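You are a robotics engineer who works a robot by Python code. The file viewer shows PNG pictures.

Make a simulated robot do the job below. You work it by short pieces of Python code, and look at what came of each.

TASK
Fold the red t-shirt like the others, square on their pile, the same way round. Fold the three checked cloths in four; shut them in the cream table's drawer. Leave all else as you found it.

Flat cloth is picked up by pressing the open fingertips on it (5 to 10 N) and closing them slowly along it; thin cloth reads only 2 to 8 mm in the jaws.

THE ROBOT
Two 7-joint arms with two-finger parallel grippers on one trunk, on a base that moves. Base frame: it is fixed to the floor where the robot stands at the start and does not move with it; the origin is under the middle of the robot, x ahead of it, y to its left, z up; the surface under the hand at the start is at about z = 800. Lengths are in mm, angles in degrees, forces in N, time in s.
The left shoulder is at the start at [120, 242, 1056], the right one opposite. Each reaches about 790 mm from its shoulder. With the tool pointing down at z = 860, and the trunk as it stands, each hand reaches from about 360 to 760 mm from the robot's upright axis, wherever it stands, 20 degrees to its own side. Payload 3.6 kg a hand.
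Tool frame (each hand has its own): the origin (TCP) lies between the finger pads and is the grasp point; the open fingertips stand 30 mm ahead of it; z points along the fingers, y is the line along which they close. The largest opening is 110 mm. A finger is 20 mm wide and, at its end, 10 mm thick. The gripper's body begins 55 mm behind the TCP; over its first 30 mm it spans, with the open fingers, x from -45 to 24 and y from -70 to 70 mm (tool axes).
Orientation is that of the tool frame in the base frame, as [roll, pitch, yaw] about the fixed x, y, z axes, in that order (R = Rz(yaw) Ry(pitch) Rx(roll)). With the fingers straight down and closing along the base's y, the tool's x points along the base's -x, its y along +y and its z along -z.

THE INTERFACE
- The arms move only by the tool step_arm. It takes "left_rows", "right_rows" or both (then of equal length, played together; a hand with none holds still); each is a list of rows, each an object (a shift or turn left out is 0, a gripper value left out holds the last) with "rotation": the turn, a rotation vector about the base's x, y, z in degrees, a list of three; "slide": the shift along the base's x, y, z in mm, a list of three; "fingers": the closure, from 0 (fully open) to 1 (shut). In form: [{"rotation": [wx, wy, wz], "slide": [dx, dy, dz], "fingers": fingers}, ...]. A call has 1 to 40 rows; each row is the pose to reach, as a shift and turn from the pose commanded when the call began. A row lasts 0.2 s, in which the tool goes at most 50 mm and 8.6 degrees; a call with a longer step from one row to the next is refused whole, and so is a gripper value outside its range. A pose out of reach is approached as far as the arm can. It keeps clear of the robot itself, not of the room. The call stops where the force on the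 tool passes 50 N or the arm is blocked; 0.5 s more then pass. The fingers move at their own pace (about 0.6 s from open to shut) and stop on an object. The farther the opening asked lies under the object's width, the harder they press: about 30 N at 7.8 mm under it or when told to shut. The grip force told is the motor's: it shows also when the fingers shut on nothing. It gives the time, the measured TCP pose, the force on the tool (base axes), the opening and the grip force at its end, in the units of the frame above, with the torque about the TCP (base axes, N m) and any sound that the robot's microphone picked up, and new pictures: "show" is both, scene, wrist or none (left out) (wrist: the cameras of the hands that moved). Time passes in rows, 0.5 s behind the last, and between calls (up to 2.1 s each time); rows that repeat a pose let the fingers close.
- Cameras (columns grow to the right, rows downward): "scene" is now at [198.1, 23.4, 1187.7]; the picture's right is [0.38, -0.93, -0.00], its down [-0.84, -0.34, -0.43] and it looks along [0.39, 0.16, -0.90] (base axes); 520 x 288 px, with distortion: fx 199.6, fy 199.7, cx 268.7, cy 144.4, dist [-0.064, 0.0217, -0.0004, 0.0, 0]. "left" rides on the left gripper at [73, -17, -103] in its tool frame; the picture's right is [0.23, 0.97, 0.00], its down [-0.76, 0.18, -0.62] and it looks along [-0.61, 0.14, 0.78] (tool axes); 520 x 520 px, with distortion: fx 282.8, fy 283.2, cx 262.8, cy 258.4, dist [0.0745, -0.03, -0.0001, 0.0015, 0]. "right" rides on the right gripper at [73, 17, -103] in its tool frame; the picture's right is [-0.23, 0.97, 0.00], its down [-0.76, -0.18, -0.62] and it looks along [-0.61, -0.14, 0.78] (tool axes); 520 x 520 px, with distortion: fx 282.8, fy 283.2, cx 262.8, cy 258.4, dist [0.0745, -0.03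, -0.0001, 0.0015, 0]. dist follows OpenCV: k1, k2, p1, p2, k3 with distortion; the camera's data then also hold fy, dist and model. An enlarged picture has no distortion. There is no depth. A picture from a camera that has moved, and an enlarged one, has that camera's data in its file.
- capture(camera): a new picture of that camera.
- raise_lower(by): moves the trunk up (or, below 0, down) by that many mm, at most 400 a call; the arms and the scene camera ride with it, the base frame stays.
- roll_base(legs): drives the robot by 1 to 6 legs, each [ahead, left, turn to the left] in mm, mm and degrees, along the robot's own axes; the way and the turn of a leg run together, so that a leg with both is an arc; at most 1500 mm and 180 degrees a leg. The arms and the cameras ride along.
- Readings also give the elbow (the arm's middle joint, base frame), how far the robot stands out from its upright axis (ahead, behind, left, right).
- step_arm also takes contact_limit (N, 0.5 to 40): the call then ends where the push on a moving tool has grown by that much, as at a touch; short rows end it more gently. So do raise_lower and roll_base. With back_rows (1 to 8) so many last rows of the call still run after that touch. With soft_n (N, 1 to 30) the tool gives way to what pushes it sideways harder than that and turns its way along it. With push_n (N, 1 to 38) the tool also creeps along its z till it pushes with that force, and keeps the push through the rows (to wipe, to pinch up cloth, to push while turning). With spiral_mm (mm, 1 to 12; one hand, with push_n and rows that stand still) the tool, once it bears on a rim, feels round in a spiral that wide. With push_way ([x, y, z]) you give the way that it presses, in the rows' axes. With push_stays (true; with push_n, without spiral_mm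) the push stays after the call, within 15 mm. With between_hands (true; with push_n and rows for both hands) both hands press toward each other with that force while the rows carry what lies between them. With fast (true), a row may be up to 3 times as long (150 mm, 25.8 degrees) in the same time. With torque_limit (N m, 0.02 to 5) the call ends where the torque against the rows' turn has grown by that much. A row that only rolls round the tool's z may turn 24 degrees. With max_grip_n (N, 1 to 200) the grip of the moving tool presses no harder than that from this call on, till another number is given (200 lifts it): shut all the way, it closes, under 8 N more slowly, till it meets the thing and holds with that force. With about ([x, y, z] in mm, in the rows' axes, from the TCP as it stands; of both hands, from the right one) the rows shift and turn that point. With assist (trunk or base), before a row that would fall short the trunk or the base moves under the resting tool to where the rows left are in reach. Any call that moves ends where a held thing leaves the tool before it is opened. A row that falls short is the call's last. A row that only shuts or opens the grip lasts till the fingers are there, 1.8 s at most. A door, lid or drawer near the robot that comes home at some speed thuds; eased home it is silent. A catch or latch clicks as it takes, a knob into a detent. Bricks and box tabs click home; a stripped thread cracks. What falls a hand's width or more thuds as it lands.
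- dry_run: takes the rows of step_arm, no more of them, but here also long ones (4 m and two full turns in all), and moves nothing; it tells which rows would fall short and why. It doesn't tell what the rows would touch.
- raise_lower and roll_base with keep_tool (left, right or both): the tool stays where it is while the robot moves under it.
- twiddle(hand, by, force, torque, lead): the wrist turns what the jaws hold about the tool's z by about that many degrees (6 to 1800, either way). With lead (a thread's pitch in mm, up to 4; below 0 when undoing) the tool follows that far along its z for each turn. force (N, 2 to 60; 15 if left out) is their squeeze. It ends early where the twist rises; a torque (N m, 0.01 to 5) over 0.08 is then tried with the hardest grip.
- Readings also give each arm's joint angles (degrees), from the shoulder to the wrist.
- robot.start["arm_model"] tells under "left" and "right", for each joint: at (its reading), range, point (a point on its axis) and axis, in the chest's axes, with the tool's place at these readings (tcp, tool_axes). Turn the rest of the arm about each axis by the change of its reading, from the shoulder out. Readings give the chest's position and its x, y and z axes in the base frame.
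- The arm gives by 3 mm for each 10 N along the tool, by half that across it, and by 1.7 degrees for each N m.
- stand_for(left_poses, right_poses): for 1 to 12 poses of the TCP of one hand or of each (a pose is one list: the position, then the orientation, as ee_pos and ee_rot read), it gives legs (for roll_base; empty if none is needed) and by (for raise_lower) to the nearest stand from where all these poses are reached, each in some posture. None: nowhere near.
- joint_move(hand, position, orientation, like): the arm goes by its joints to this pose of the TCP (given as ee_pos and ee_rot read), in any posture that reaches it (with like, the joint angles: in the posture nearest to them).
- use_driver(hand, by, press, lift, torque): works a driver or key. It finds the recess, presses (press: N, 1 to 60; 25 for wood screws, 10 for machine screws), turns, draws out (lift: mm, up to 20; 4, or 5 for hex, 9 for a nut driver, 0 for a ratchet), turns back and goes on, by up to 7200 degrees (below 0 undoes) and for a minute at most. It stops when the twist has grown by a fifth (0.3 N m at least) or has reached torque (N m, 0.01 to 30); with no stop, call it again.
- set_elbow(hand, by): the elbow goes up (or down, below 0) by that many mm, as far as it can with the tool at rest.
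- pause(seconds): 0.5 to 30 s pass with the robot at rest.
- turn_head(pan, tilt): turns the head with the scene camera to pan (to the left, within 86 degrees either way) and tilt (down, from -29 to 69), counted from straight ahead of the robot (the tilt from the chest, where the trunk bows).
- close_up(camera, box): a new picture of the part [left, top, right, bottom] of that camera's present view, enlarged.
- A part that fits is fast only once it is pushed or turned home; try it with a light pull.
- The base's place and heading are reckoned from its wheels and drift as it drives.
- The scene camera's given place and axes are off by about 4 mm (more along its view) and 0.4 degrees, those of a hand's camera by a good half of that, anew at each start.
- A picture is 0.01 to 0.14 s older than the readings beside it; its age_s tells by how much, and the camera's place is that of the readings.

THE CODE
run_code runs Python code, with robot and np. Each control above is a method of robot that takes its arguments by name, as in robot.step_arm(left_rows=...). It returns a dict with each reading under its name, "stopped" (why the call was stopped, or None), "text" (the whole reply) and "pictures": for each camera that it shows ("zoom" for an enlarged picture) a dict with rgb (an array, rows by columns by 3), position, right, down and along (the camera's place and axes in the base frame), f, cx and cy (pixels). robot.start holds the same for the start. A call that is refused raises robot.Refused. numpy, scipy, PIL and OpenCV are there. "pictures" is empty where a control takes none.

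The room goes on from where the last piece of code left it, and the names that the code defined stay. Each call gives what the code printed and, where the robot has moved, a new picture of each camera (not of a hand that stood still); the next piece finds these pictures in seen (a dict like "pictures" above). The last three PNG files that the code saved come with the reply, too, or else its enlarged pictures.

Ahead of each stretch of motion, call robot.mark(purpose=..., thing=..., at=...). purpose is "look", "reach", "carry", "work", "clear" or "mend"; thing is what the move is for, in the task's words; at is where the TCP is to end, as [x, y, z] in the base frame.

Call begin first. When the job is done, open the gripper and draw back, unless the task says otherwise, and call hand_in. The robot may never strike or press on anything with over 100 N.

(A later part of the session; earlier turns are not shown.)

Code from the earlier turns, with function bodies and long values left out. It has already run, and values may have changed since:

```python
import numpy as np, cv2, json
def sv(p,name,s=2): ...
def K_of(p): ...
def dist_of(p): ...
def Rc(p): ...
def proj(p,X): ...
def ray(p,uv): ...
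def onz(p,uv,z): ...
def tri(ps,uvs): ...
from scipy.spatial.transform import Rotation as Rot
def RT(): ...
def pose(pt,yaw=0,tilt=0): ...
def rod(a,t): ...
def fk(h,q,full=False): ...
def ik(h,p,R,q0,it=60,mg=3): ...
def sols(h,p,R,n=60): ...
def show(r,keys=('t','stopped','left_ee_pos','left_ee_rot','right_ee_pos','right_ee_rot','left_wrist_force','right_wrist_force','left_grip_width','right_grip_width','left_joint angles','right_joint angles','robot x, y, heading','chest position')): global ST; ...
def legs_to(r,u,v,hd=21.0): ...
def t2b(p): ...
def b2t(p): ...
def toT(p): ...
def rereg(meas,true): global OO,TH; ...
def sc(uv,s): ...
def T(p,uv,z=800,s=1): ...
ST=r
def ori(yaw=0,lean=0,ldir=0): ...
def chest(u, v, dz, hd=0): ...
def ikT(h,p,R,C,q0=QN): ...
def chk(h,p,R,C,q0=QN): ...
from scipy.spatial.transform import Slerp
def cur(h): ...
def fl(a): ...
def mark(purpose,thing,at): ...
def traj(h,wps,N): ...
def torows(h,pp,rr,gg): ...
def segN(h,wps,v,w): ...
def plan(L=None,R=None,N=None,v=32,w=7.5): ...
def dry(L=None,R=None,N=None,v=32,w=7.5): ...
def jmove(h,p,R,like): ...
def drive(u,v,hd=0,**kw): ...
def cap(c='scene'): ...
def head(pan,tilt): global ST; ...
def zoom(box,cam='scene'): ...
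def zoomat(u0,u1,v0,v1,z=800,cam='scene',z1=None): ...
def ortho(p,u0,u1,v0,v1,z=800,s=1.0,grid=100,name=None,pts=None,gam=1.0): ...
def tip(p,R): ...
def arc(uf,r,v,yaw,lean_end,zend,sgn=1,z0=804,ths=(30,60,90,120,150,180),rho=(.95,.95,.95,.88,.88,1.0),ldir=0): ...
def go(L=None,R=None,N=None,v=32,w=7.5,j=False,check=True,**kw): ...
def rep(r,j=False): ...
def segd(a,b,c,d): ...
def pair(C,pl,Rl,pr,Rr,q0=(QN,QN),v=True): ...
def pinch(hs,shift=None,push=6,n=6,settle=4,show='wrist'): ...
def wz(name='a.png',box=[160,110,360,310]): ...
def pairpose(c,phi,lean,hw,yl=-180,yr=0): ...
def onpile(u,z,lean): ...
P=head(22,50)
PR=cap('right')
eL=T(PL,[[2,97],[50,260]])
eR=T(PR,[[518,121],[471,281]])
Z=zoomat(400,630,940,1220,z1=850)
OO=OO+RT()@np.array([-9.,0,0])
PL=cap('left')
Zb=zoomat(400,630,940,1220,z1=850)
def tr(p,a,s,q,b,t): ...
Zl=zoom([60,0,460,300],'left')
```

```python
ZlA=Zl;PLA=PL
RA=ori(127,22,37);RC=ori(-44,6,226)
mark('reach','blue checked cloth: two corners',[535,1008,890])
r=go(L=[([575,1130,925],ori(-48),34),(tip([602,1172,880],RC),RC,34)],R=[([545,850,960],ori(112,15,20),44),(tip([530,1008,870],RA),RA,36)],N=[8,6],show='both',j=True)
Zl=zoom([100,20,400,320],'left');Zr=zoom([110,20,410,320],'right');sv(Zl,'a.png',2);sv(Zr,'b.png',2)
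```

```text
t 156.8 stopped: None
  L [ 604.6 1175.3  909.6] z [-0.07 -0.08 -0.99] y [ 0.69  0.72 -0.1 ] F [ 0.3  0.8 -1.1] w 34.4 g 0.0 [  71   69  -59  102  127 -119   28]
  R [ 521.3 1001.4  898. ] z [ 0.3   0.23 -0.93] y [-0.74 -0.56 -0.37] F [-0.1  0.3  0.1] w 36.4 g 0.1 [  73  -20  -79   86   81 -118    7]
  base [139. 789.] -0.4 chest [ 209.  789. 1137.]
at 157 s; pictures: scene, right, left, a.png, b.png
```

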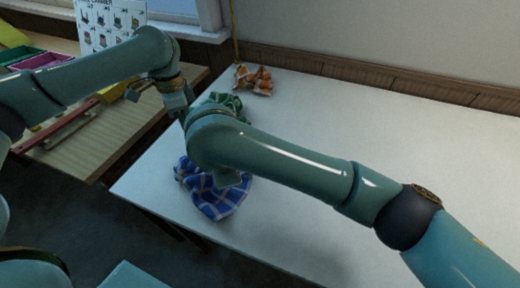

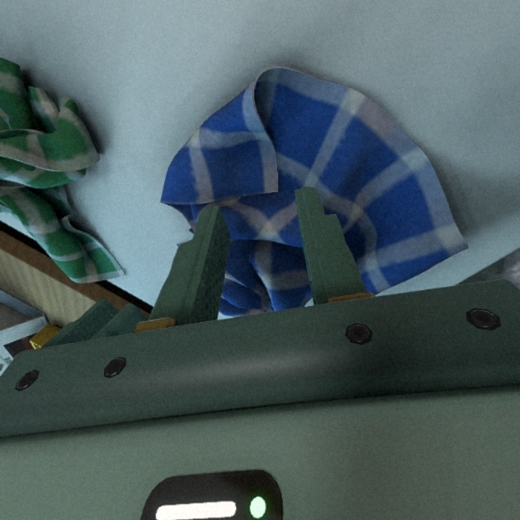

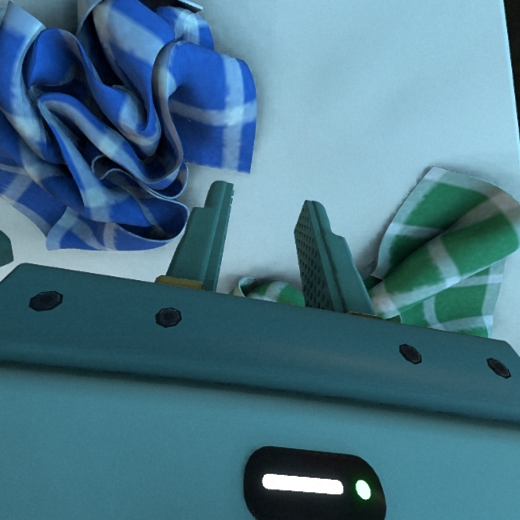

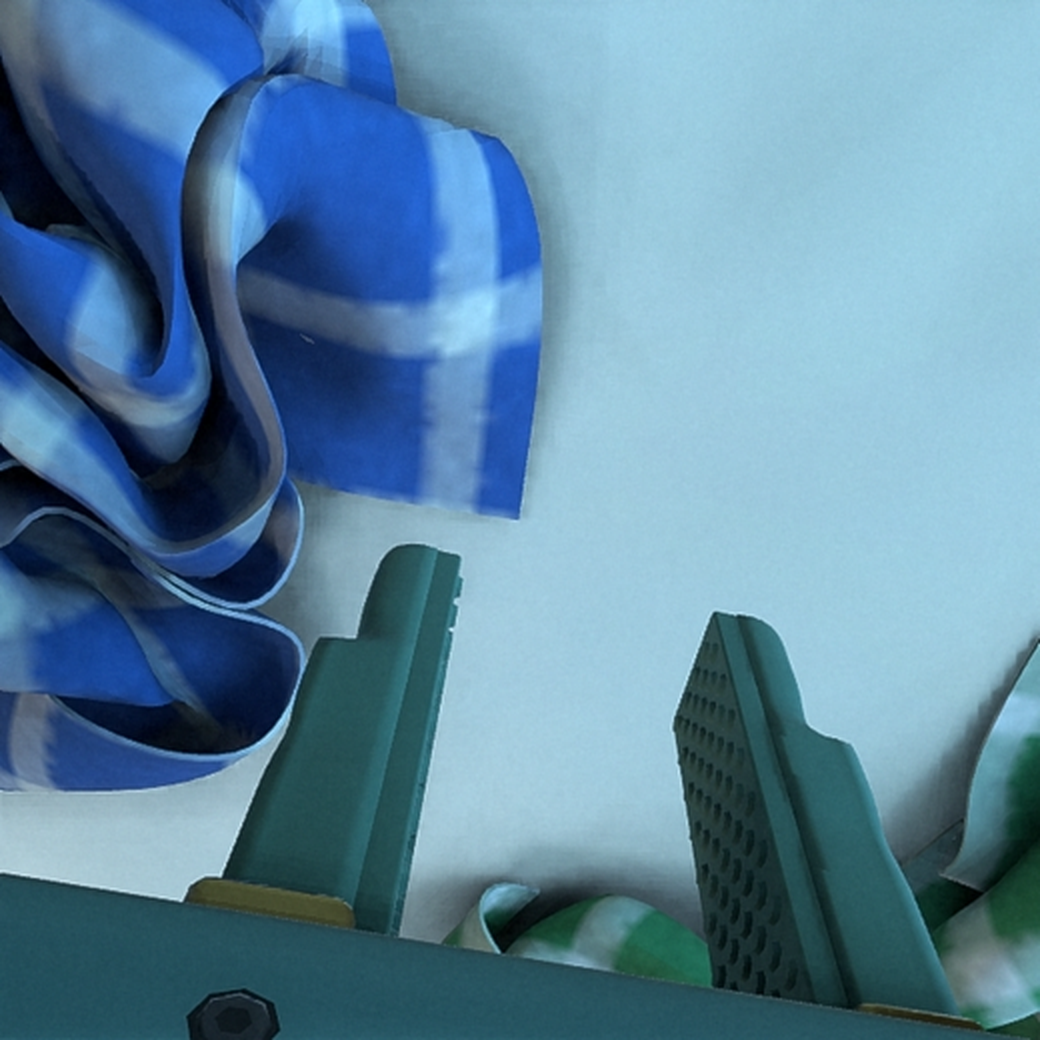

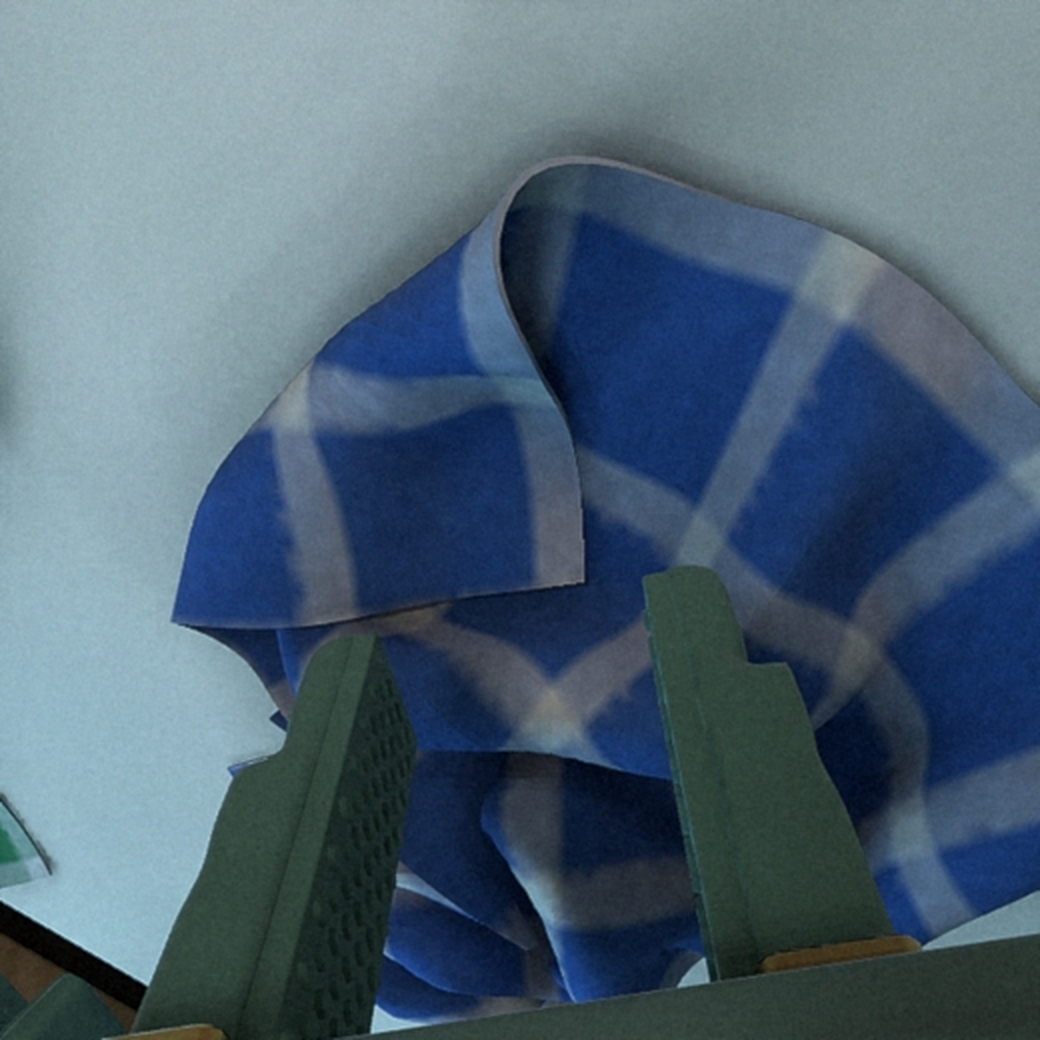

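```python
print('stripe x',tr(Zr,[540,392],2,ZlA,[535,556],2))
print('lower cross',tr(Zr,[700,545],2,ZlA,[458,436],2))
print('near cross',tr(Zr,[845,275],2,ZlA,[335,525],2))
print('fold tip',tr(Zr,[172,623],2,ZlA,[880,551],2))
print('A w scene',tr(Zr,[584,581],2,Zb,[657,274],2))
for z in(805,812,820,830):print(z,T(Zr,[[584,581],[575,450],[445,600]],z,2).tolist())
print('C',tri([Zl,PLA],[sc([520,519],2),[490,110]]).round(1),T(Zl,[[520,519],[543,270],[300,482]],801,2))
```

```text
stripe x (array([ 555.4, 1000.7,  815.5]), np.float64(1.6))
lower cross (array([ 514.9, 1008.7,  817.1]), np.float64(0.1))
near cross (array([515.4, 959.7, 809.3]), np.float64(3.1))
fold tip (array([ 605.8, 1080.4,  837.7]), np.float64(0.5))
A w scene (array([ 529.7, 1032.8,  806. ]), np.float64(3.7))
805 [[531.0, 1037.0, 805.0], [545.0, 1012.0, 805.0], [558.0, 1062.0, 805.0]]
812 [[531.0, 1032.0, 812.0], [544.0, 1008.0, 812.0], [556.0, 1056.0, 812.0]]
820 [[531.0, 1027.0, 820.0], [543.0, 1004.0, 820.0], [555.0, 1049.0, 820.0]]
830 [[530.0, 1020.0, 830.0], [542.0, 998.0, 830.0], [553.0, 1041.0, 830.0]]
C [ 599.  1156.4  806.8] [[ 601. 1154.  801.]
 [ 562. 1184.  801.]
 [ 571. 1116.  801.]]
at 157 s; pictures: none, as the robot has not moved
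```

```python
RC=ori(-83,4,187)
mark('reach','blue checked cloth: free corner',[592,1154,836])
r=go(L=[(tip([597,1157,845],RC),RC,34),(tip([592,1154.5,808],RC),)],R=[([530,900,940],ori(115,25,50),36),([545,780,965],ori(100,30,70),36)],N=[5,3],show='wrist')
wz()
```

```text
t 159.3 stopped: None
  L [ 594.6 1154.1  838. ] z [-0.07 -0.01 -1.  ] y [ 0.99  0.12 -0.07] F [ 0.5  0.9 -1.8] w 34.4 g 0.1 
  R [544.4 780.3 964.9] z [ 0.18  0.47 -0.86] y [-0.96 -0.11 -0.26] F [0.3 0.7 0.2] w 36.4 g 0.0
at 159 s; pictures: scene, right, left, a.png
```

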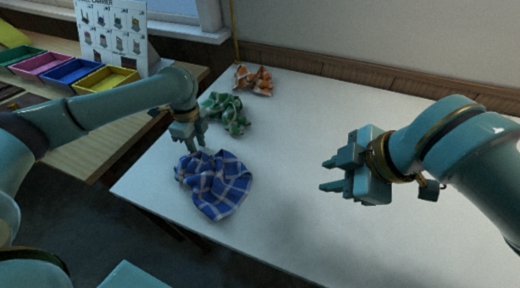

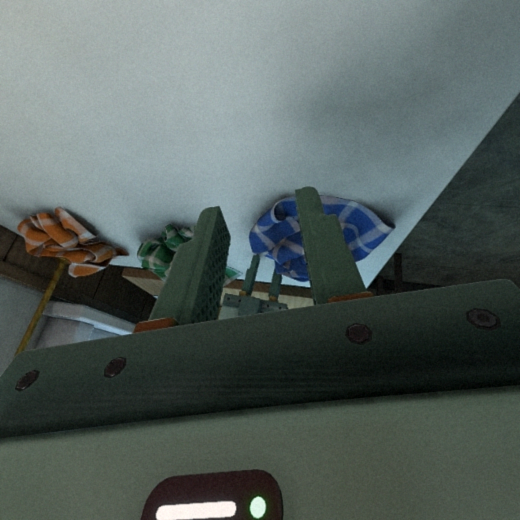

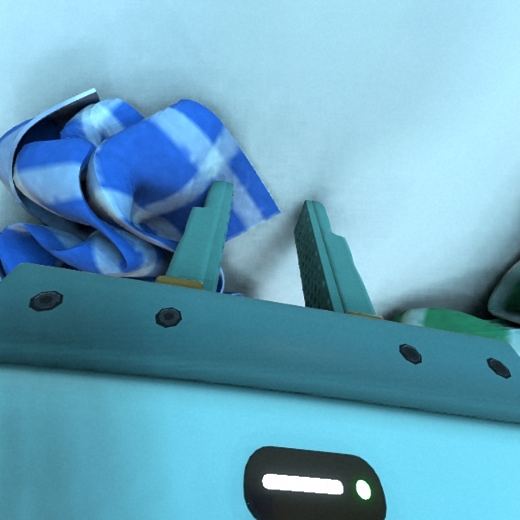

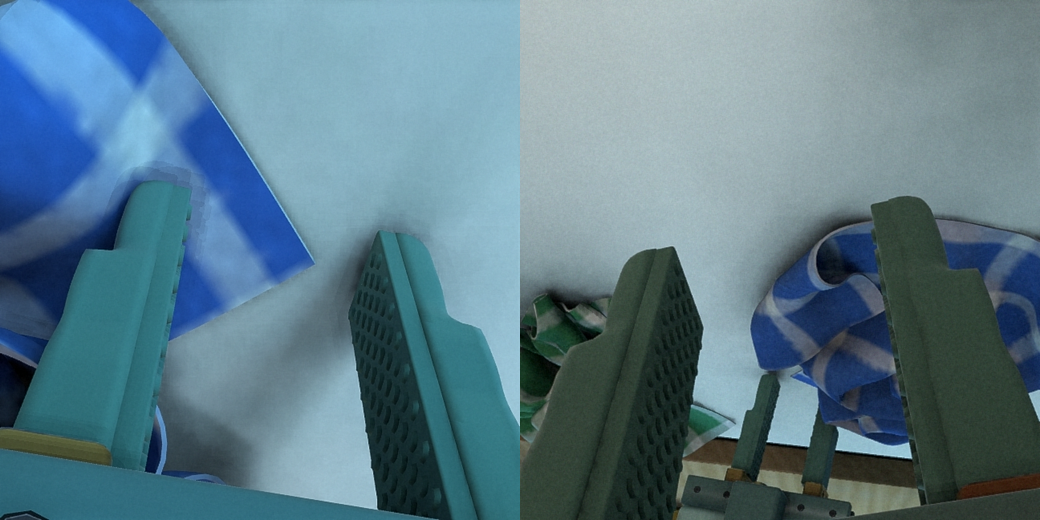

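```python
mark('work','blue checked cloth: pinch corner',[580,1152,832])
r=pinch('L',{'L':[-13,-1.6,0.9]},settle=4,n=5)
sv(zoom([160,110,360,310],'left'),'a.png',1.5)
```

```text
t 161.9 stopped: None
  L [ 580.9 1152.1  834.2] z [-0.07 -0.01 -1.  ] y [ 0.99  0.12 -0.07] F [1.1 2.2 6.5] w 2.0 g 30.1 
  R [543.7 780.1 965.1] z [ 0.18  0.47 -0.87] y [-0.96 -0.11 -0.26] F [-0.   0.8  0.4] w 36.4 g 0.0
at 162 s; pictures: scene, left, a.png
```

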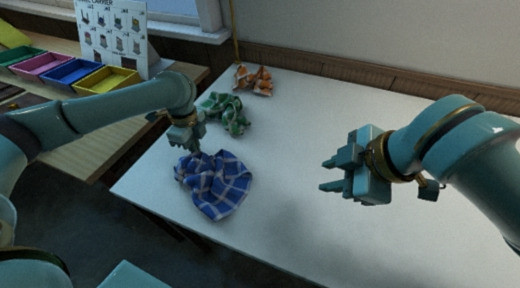

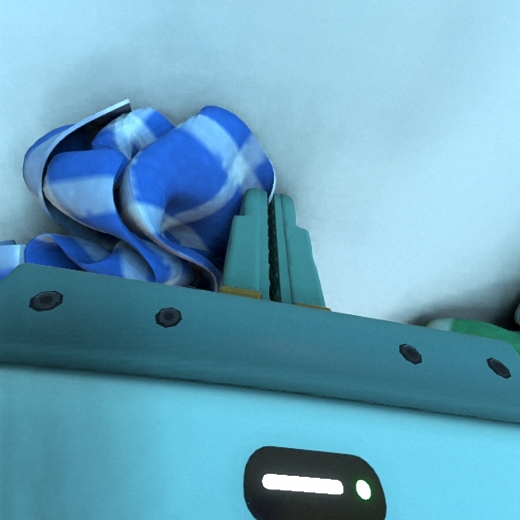

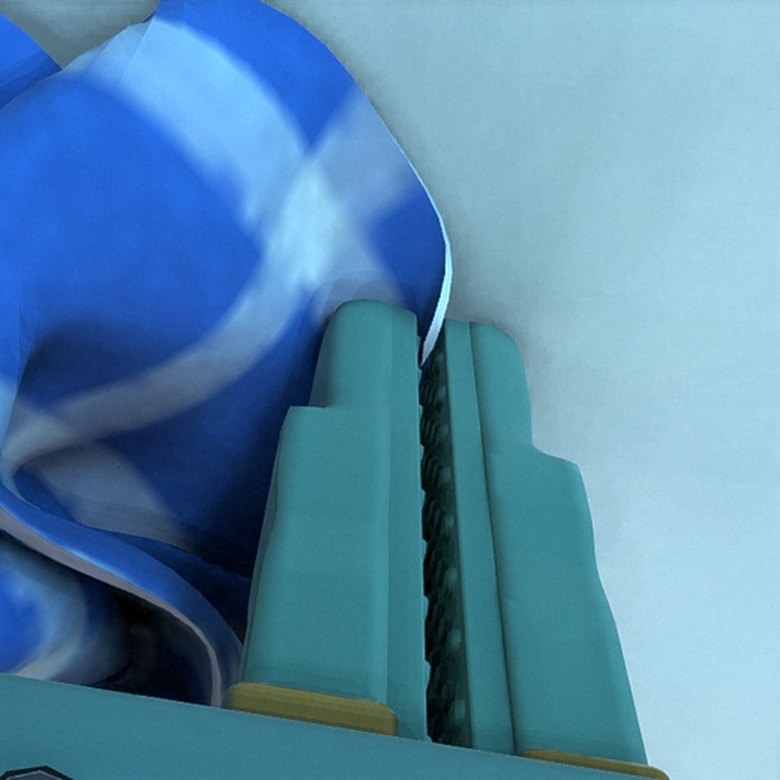

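```python
mark('carry','blue checked cloth: hang by a corner',[640,930,1260])
A=ori(-90);B=ori(90,55,90)
r=go(L=[([585,1130,930],ori(-85)),([610,1030,1150],ori(-88)),(tip([640,930,1250],A),A),(None,)],R=[([560,740,975],ori(95,40,80)),([600,690,985],B),([620,680,990],B),(None,)],N=[3,7,6,3],show='both',j=True)
P=head(14,36);sv(P,'a.png',2.5)
```

```text
Traceback (most recent call last):
  File "code61", line 4, in <module>
    r=go(L=[([585,1130,930],ori(-85)),([610,1030,1150],ori(-88)),(tip([640,930,1250],A),A),(None,)],R=[([560,740,975],ori(95,40,80)),([600,690,985],B),([620,680,990],B),(None,)],N=[3,7,6,3],show='both',j=True)
  File "code22", line 7, in go
    if not d.startswith('every row'): raise RuntimeError('not moved; '+d)
                                      ^^^^^^^^^^^^^^^^^^^^^^^^^^^^^^^^^^^
RuntimeError: not moved; left hand would fall short: row 13, 14, 15, 16, 17, 18, 19, 20, 21 (row 13: joint 5 at its end (1 is at the shoulder); short by 11.0 mm and 0.0 degrees; another posture of the arm reaches the last pose; with assist the robot looks for a place from which the rows are in reach)
at 162 s; pictures: scene
```

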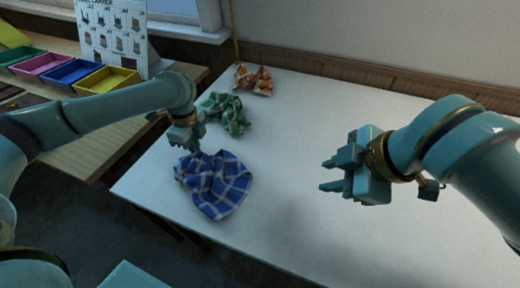

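```python
A=ori(-90,55,-10)
r=go(L=[([585,1130,930],ori(-85,8,0)),([610,1030,1130],ori(-88,35,-10)),(tip([660,930,1250],A),A),(None,)],R=[([560,740,975],ori(95,40,80)),([600,690,985],B),([630,680,990],B),(None,)],N=[3,7,6,2],show='both',j=True)
P=head(14,36);sv(P,'a.png',2.5)
```

```text
t 166.0 stopped: None
  L [ 635.5  934.3 1264.8] z [ 0.81 -0.15 -0.57] y [0.59 0.07 0.81] F [ 0.   1.2 -2.5] w 2.0 g 30.2 [ 114   37  -52  119  116 -132   30]
  R [631.1 680.  989.7] z [-0.01  0.82 -0.57] y [-1. -0.  0.] F [-0.2  0.8  0.3] w 36.4 g 0.1 [  54   34  -29  106  126 -100  -10]
  base [139. 789.] -0.4 chest [ 209.  788. 1137.]
at 167 s; pictures: scene, right, left, a.png
```

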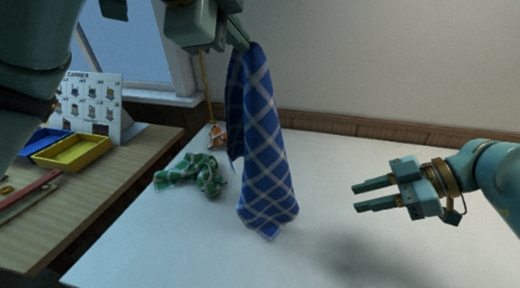

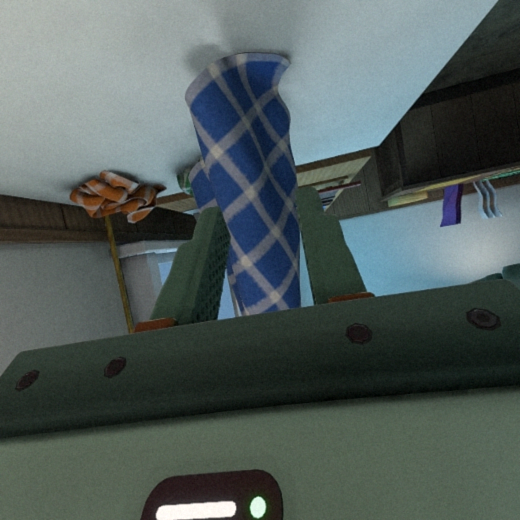

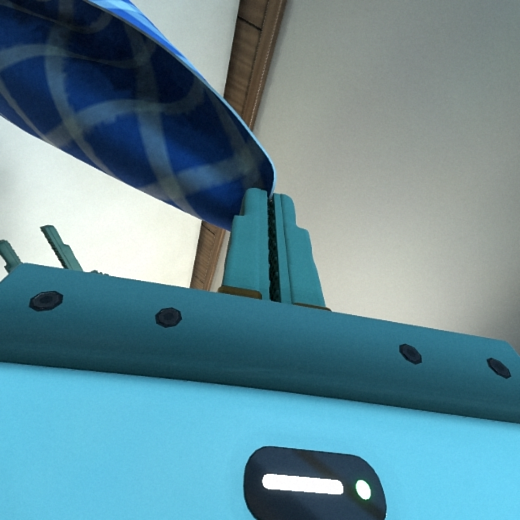

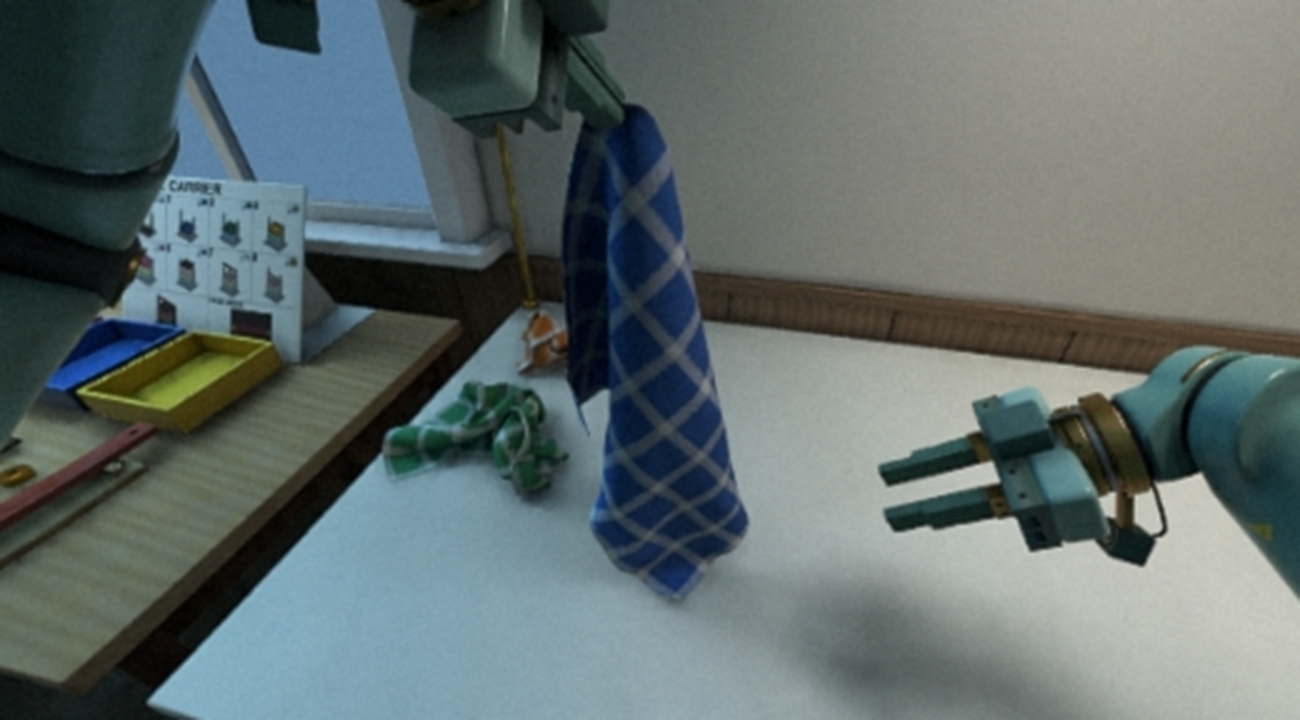

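```python
def g(p,gm=.65): return (255*(p['rgb']/255.)**gm).astype(np.uint8)
Z1=zoom([180,110,320,200]);Z2=zoom([170,35,320,130]);Z3=zoom([190,170,330,250])
sv(np.vstack([g(Z2),g(Z1),g(Z3)]),'a.png',1.6)
Zr=zoom([120,30,420,330],'right');sv(g(Zr),'b.png',1.8)
Zl=zoom([0,0,290,290],'left');sv(g(Zl),'c.png',1.6)
```

```text
at 171 s; pictures: a.png, b.png, c.png
```

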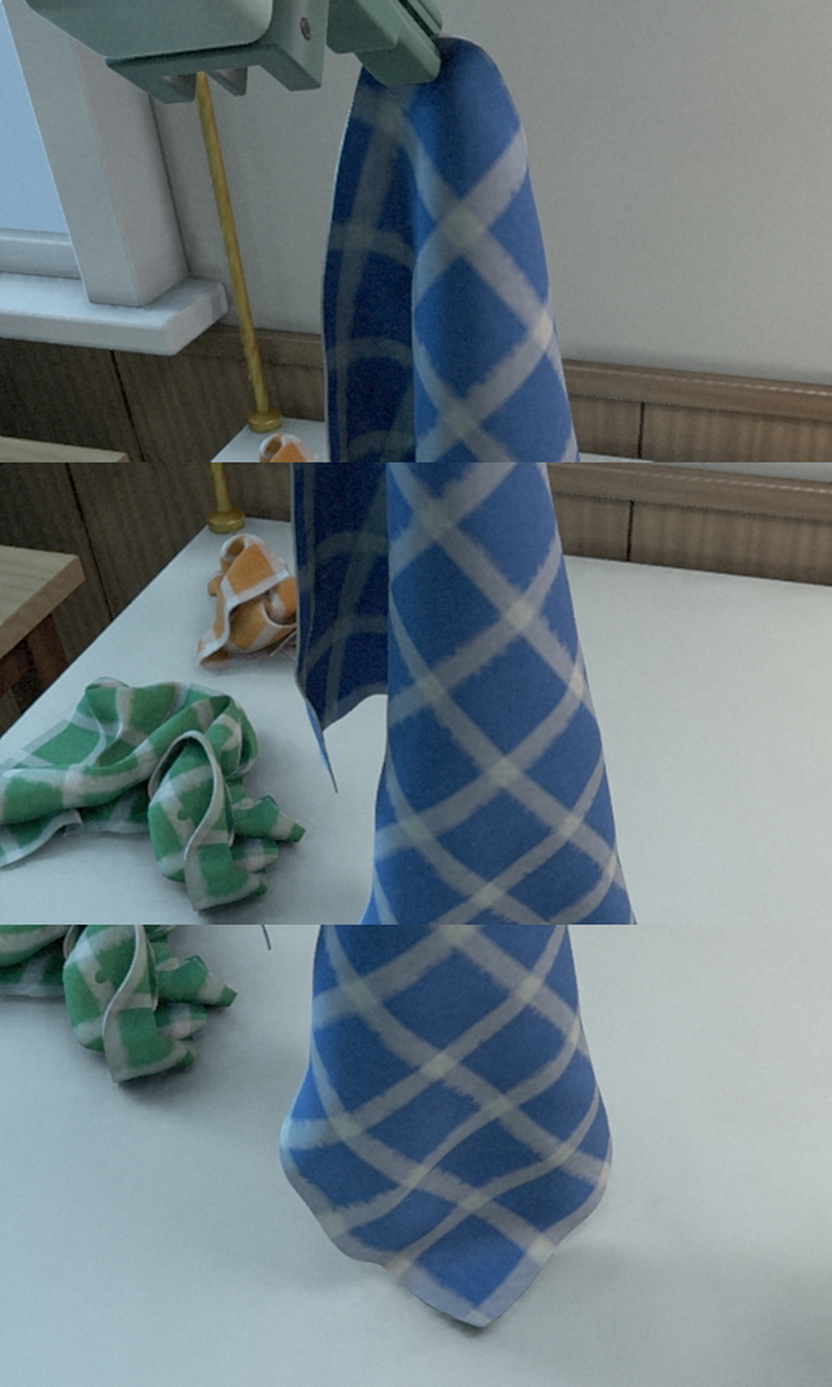

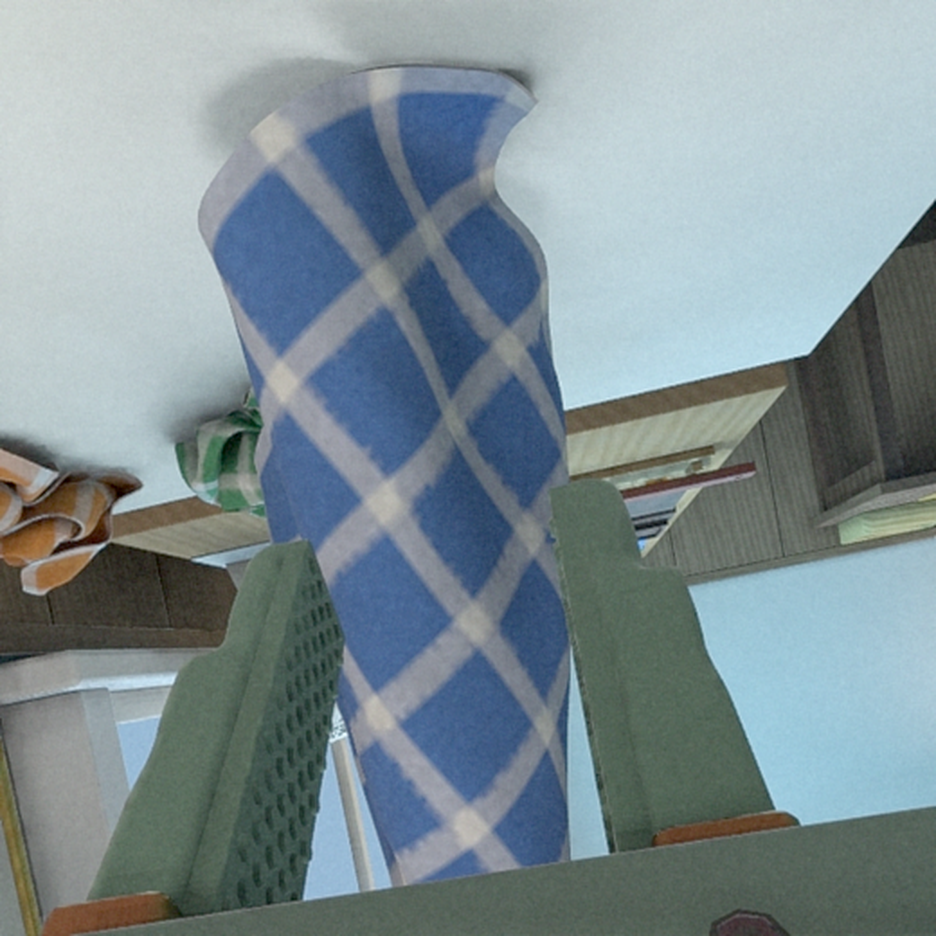

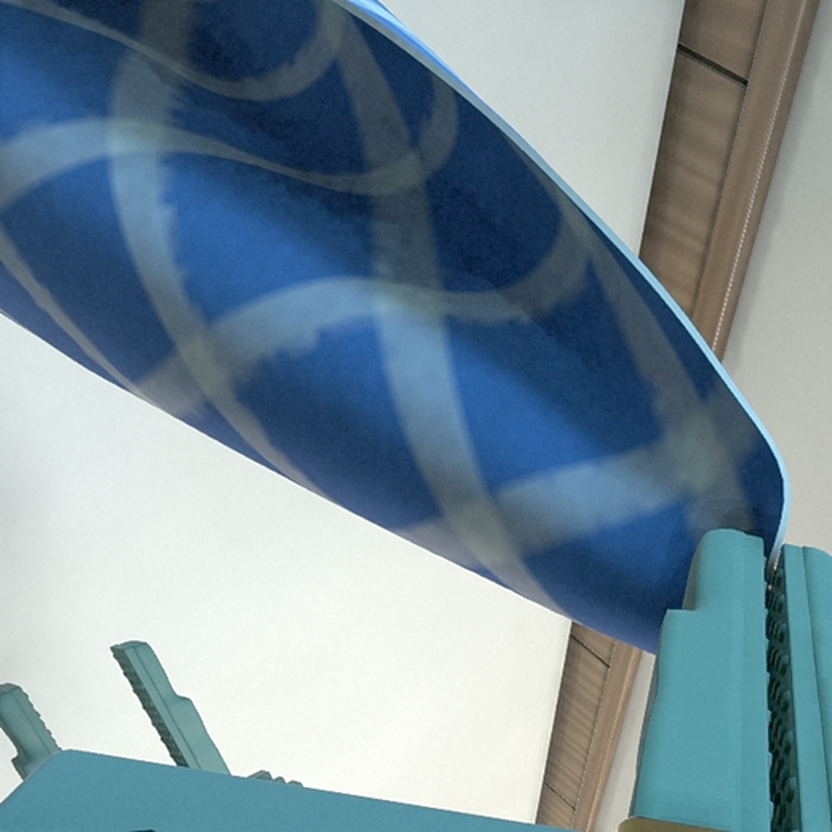

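```python
gp=cur('L')[0]+30*cur('L')[1][:,2];print('grip',gp.round())
d=ray(Z1,sc([335,790-462],1.6))[0];o=Z1['position']
for t in(460,480,500,520,540,560):X=o+d*t;print(t,X.round(),np.linalg.norm(X-gp).round())
print('bottom',tr(Z3,[484,1326-924],1.6,Zr,[535,102],1.8), tr(Z3,[541,1250-924],1.6,Zr,[385,83],1.8),tr(Z1,[503,772-462],1.6,Zr,[472,625],1.8))
C=chest(139,789,75)
q=np.array(ST['right_joint angles'])
for k in(.33,.66,1):
    R_=Slerp([0,1],Rot.from_matrix([cur('R')[1],ori(28,65,28)]))(k).as_matrix()
    q=chk('right',cur('R')[0]*(1-k)+k*np.array([550,925,990]),R_,C,q)
```

```text
grip [ 660.  930. 1247.]
460 [619. 963. 986.] 266.0
480 [632. 970. 973.] 279.0
500 [645. 976. 959.] 293.0
520 [658. 983. 945.] 307.0
540 [670. 990. 931.] 322.0
560 [683. 996. 917.] 338.0
bottom (array([586.1, 865.9, 810.8]), np.float64(6.2)) (array([632.8, 847.9, 803.1]), np.float64(5.3)) (array([648.7, 894.5, 980.3]), np.float64(4.0))
r [604.29890337 760.9406602  989.732     ] q [ 47  27 -34 126  88 -87  18] err 0 elbow [416. 420. 914.]
r [577.55466738 841.74600667 989.864     ] q [ 43   9 -48 133  49 -98  49] err 0 elbow [409. 518. 877.]
r [550. 925. 990.] q [  37  -12  -65  121   14 -111   69] err 0 elbow [371. 639. 868.]
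at 171 s; pictures: none, as the robot has not moved
```

```python
def el(): print('elbows',b2t(ST['left_elbow']).round(),b2t(ST['right_elbow']).round())
el()
RD_=ori(25,55,25)
mark('reach','blue checked cloth: second corner',[555,935,1015])
r=go(R=[([545,790,1010],ori(62,50,58),32),(tip([580,947,1000],RD_),RD_,30)],N=[7,8],show='both',j=True);el()
Zr=zoom([110,20,410,320],'right');sv(g(Zr),'b.png',1.8)
Z1=zoom([180,110,320,200]);sv(g(Z1),'a.png',2)
```

```text
elbows [ 482. 1199. 1208.] [425. 381. 955.]
t 174.9 stopped: None
  L [ 635.4  934.7 1264.6] z [ 0.81 -0.15 -0.57] y [0.59 0.07 0.81] F [-0.2  1.2 -2.4] w 2.0 g 29.8 [ 114   37  -52  119  116 -132   30]
  R [ 557.1  936.1 1017.2] z [ 0.74  0.35 -0.57] y [-0.42  0.91  0.  ] F [0.1 0.7 0.3] w 30.4 g 0.1 [  63  -13  -69  114   54 -136  106]
  base [139. 789.] -0.4 chest [ 209.  788. 1137.]
elbows [ 482. 1199. 1208.] [469. 641. 958.]
at 175 s; pictures: scene, right, b.png, a.png
```

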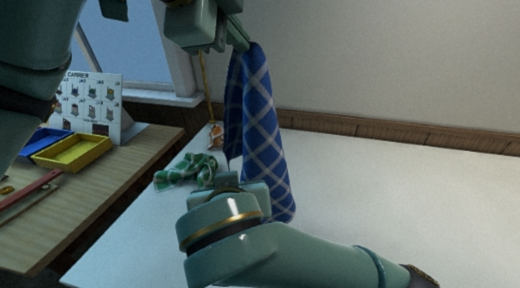

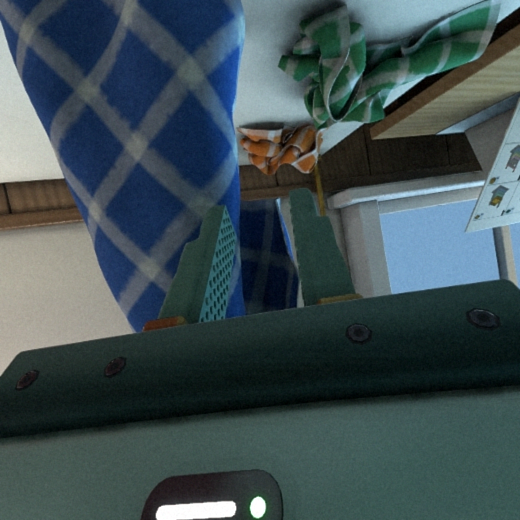

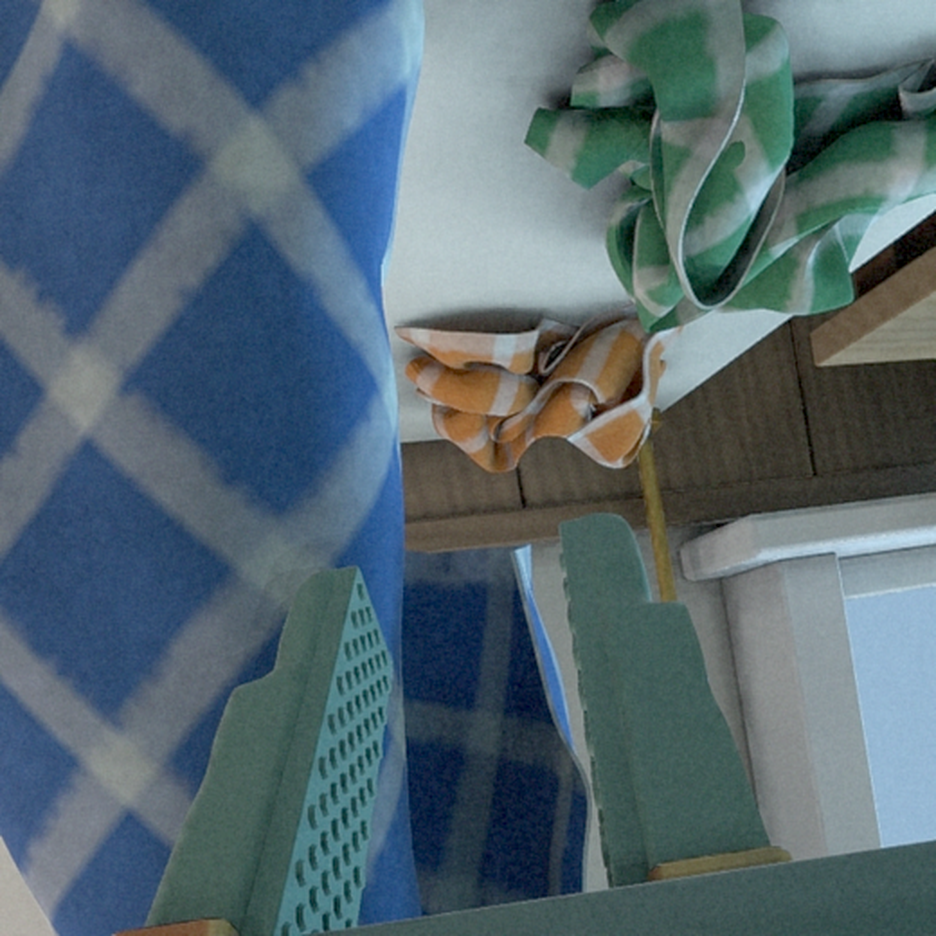

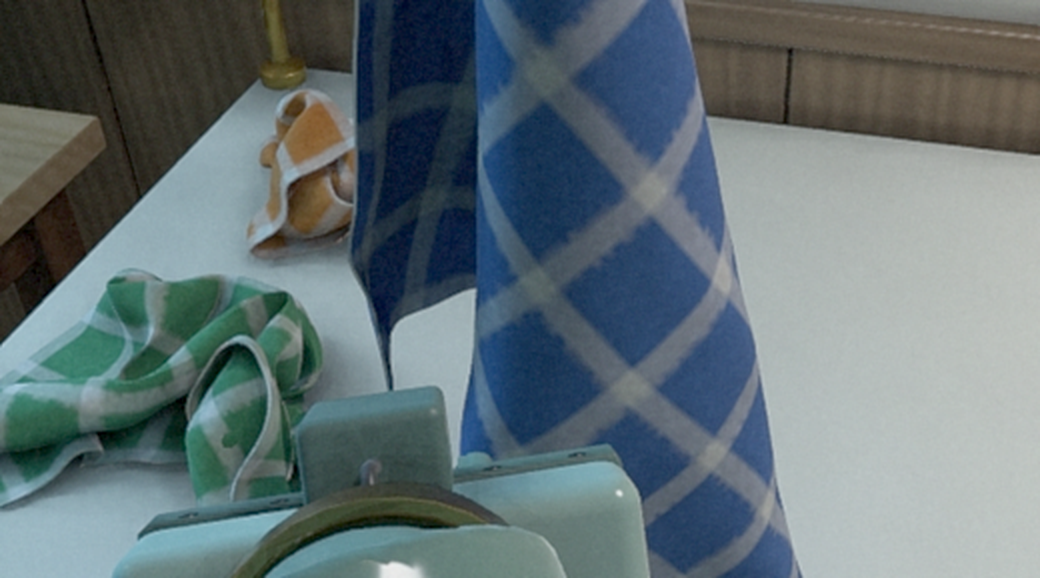

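```python
Zr2=zoom([235,170,325,260],'right');sv(g(Zr2),'b.png',1.8)
Z1=zoom([195,135,282,183]);sv(g(Z1),'a.png',2)
for px in([390,388],[392,410]):print(tr(zoom([180,110,320,200]),px,2,Zr,[513,553],1.8))
print(Zr['position'],ray(Zr,sc([513,553],1.8)))
```

```text
(array([625.1, 974.3, 989. ]), np.float64(2.1))
(array([613.3, 969. , 990.7]), np.float64(1.4))
[ 435.18665511  898.44078223 1017.4       ] [[ 0.92318499  0.35818277 -0.13940793]]
at 175 s; pictures: b.png, a.png
```

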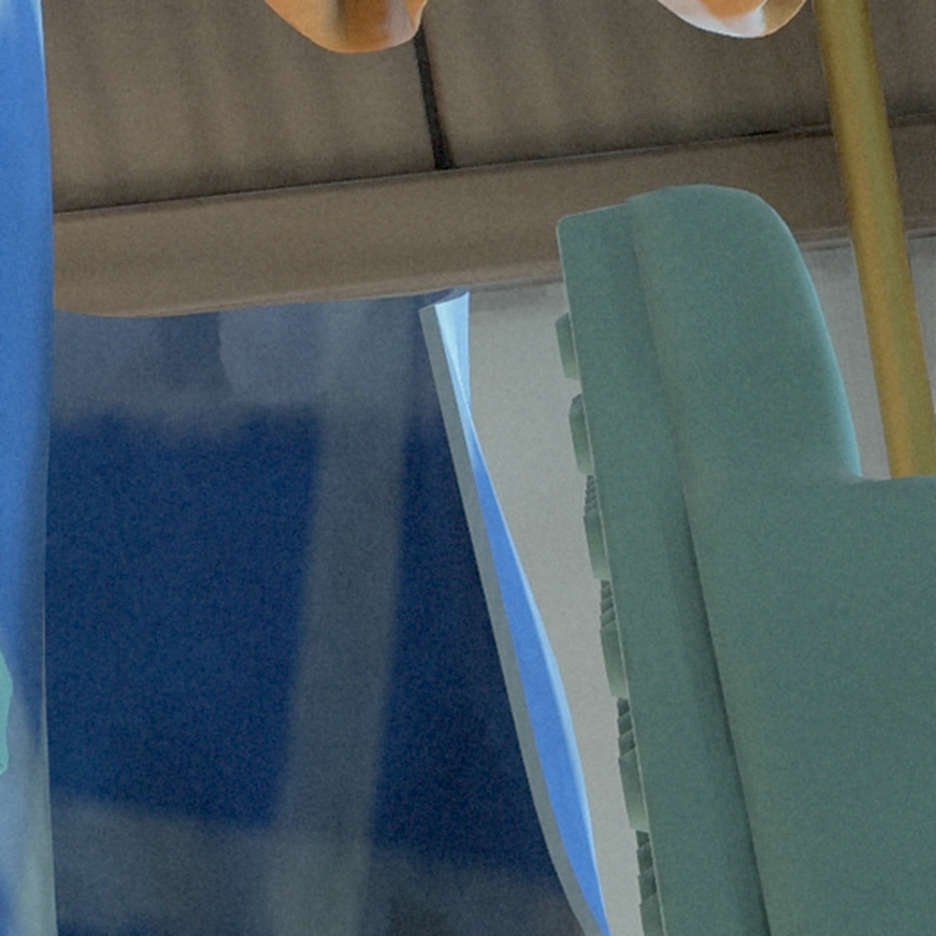

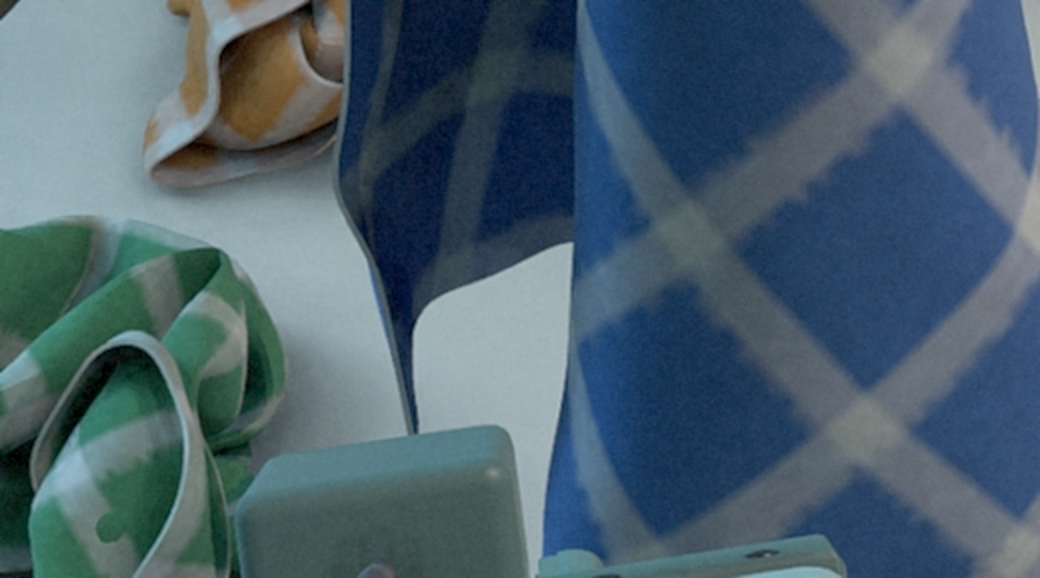

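```python
RD_=ori(22,68,22)
r=go(R=[(tip([600,967,1012],RD_),RD_,28),(tip([633,979,1013],RD_),RD_,28)],N=[3,3],show='both',j=True);el()
Zr=zoom([190,130,350,290],'right');sv(g(Zr),'b.png',1.6)
```

```text
t 176.8 stopped: None
  L [ 635.4  934.7 1264.6] z [ 0.81 -0.15 -0.57] y [0.59 0.07 0.81] F [-0.1  1.2 -2.3] w 2.0 g 29.8 [ 114   37  -52  119  116 -132   30]
  R [ 607.7  969.6 1024.7] z [ 0.86  0.34 -0.37] y [-0.37  0.93 -0.  ] F [0.1 0.4 0.3] w 28.4 g 0.1 [  74  -12  -78  103   36 -115  106]
  base [139. 789.] -0.4 chest [ 209.  788. 1137.]
elbows [ 482. 1199. 1208.] [ 495.  636. 1001.]
at 177 s; pictures: scene, right, b.png
```

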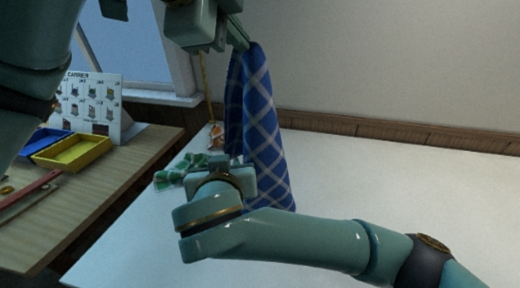

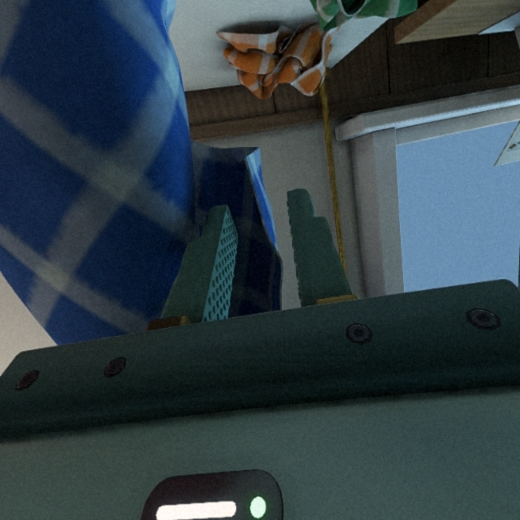

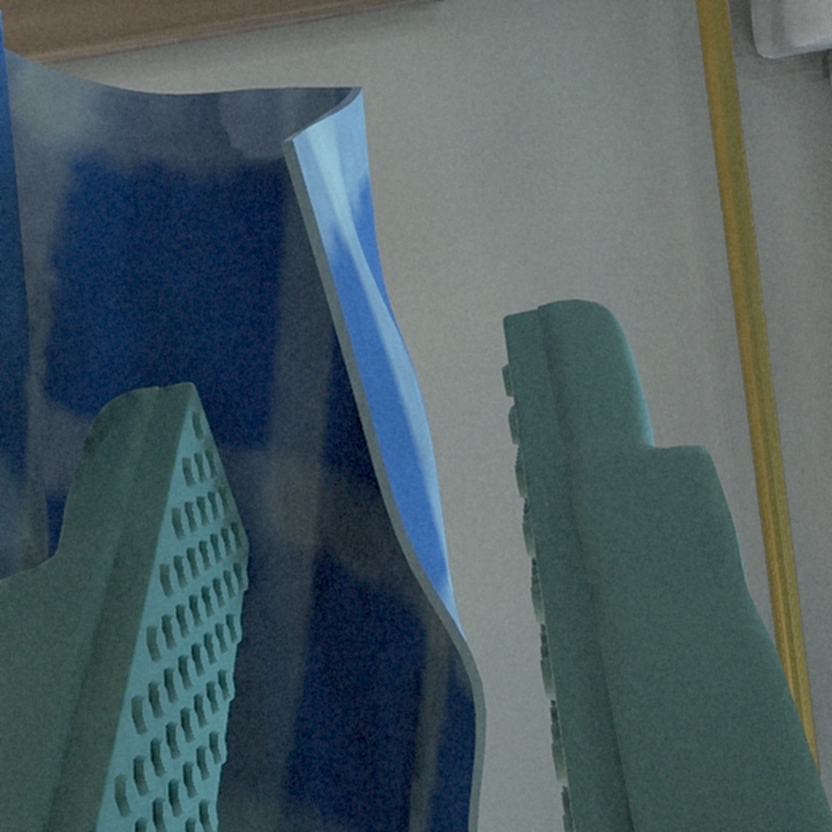

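```python
Zr3=zoom([190,130,350,290],'right');Z1=zoom([195,125,282,173])
pR,RR_=cur('R')
# corner and the kink of the edge: earlier 3D from the first view
D0=np.array([613.3,969,990.7])
print('two hand views, if it had not moved',tr(Zr,[513,553],1.8,Zr3,[287,142],1.6))
d=ray(Zr3,sc([287,142],1.6))[0]
for t in(120,130,140,150,160):X=Zr3['position']+d*t;print(t,X.round(),'tool',((X-pR)@RR_).round(),'dist to grip',np.linalg.norm(X-gp).round())
sv(g(Z1),'a.png',2);sv(g(Zr3),'b.png',1.6)
```

```text
two hand views, if it had not moved (array([486.4, 939.7, 996.1]), np.float64(0.0))
120 [602. 969. 988.] tool [36.  2.  9.] dist to grip 269.0
130 [612. 971. 987.] tool [33.  0. 19.] dist to grip 268.0
140 [622. 974. 986.] tool [30. -1. 28.] dist to grip 267.0
150 [631. 976. 986.] tool [27. -2. 37.] dist to grip 267.0
160 [641. 979. 985.] tool [24. -4. 47.] dist to grip 268.0
at 177 s; pictures: a.png, b.png
```

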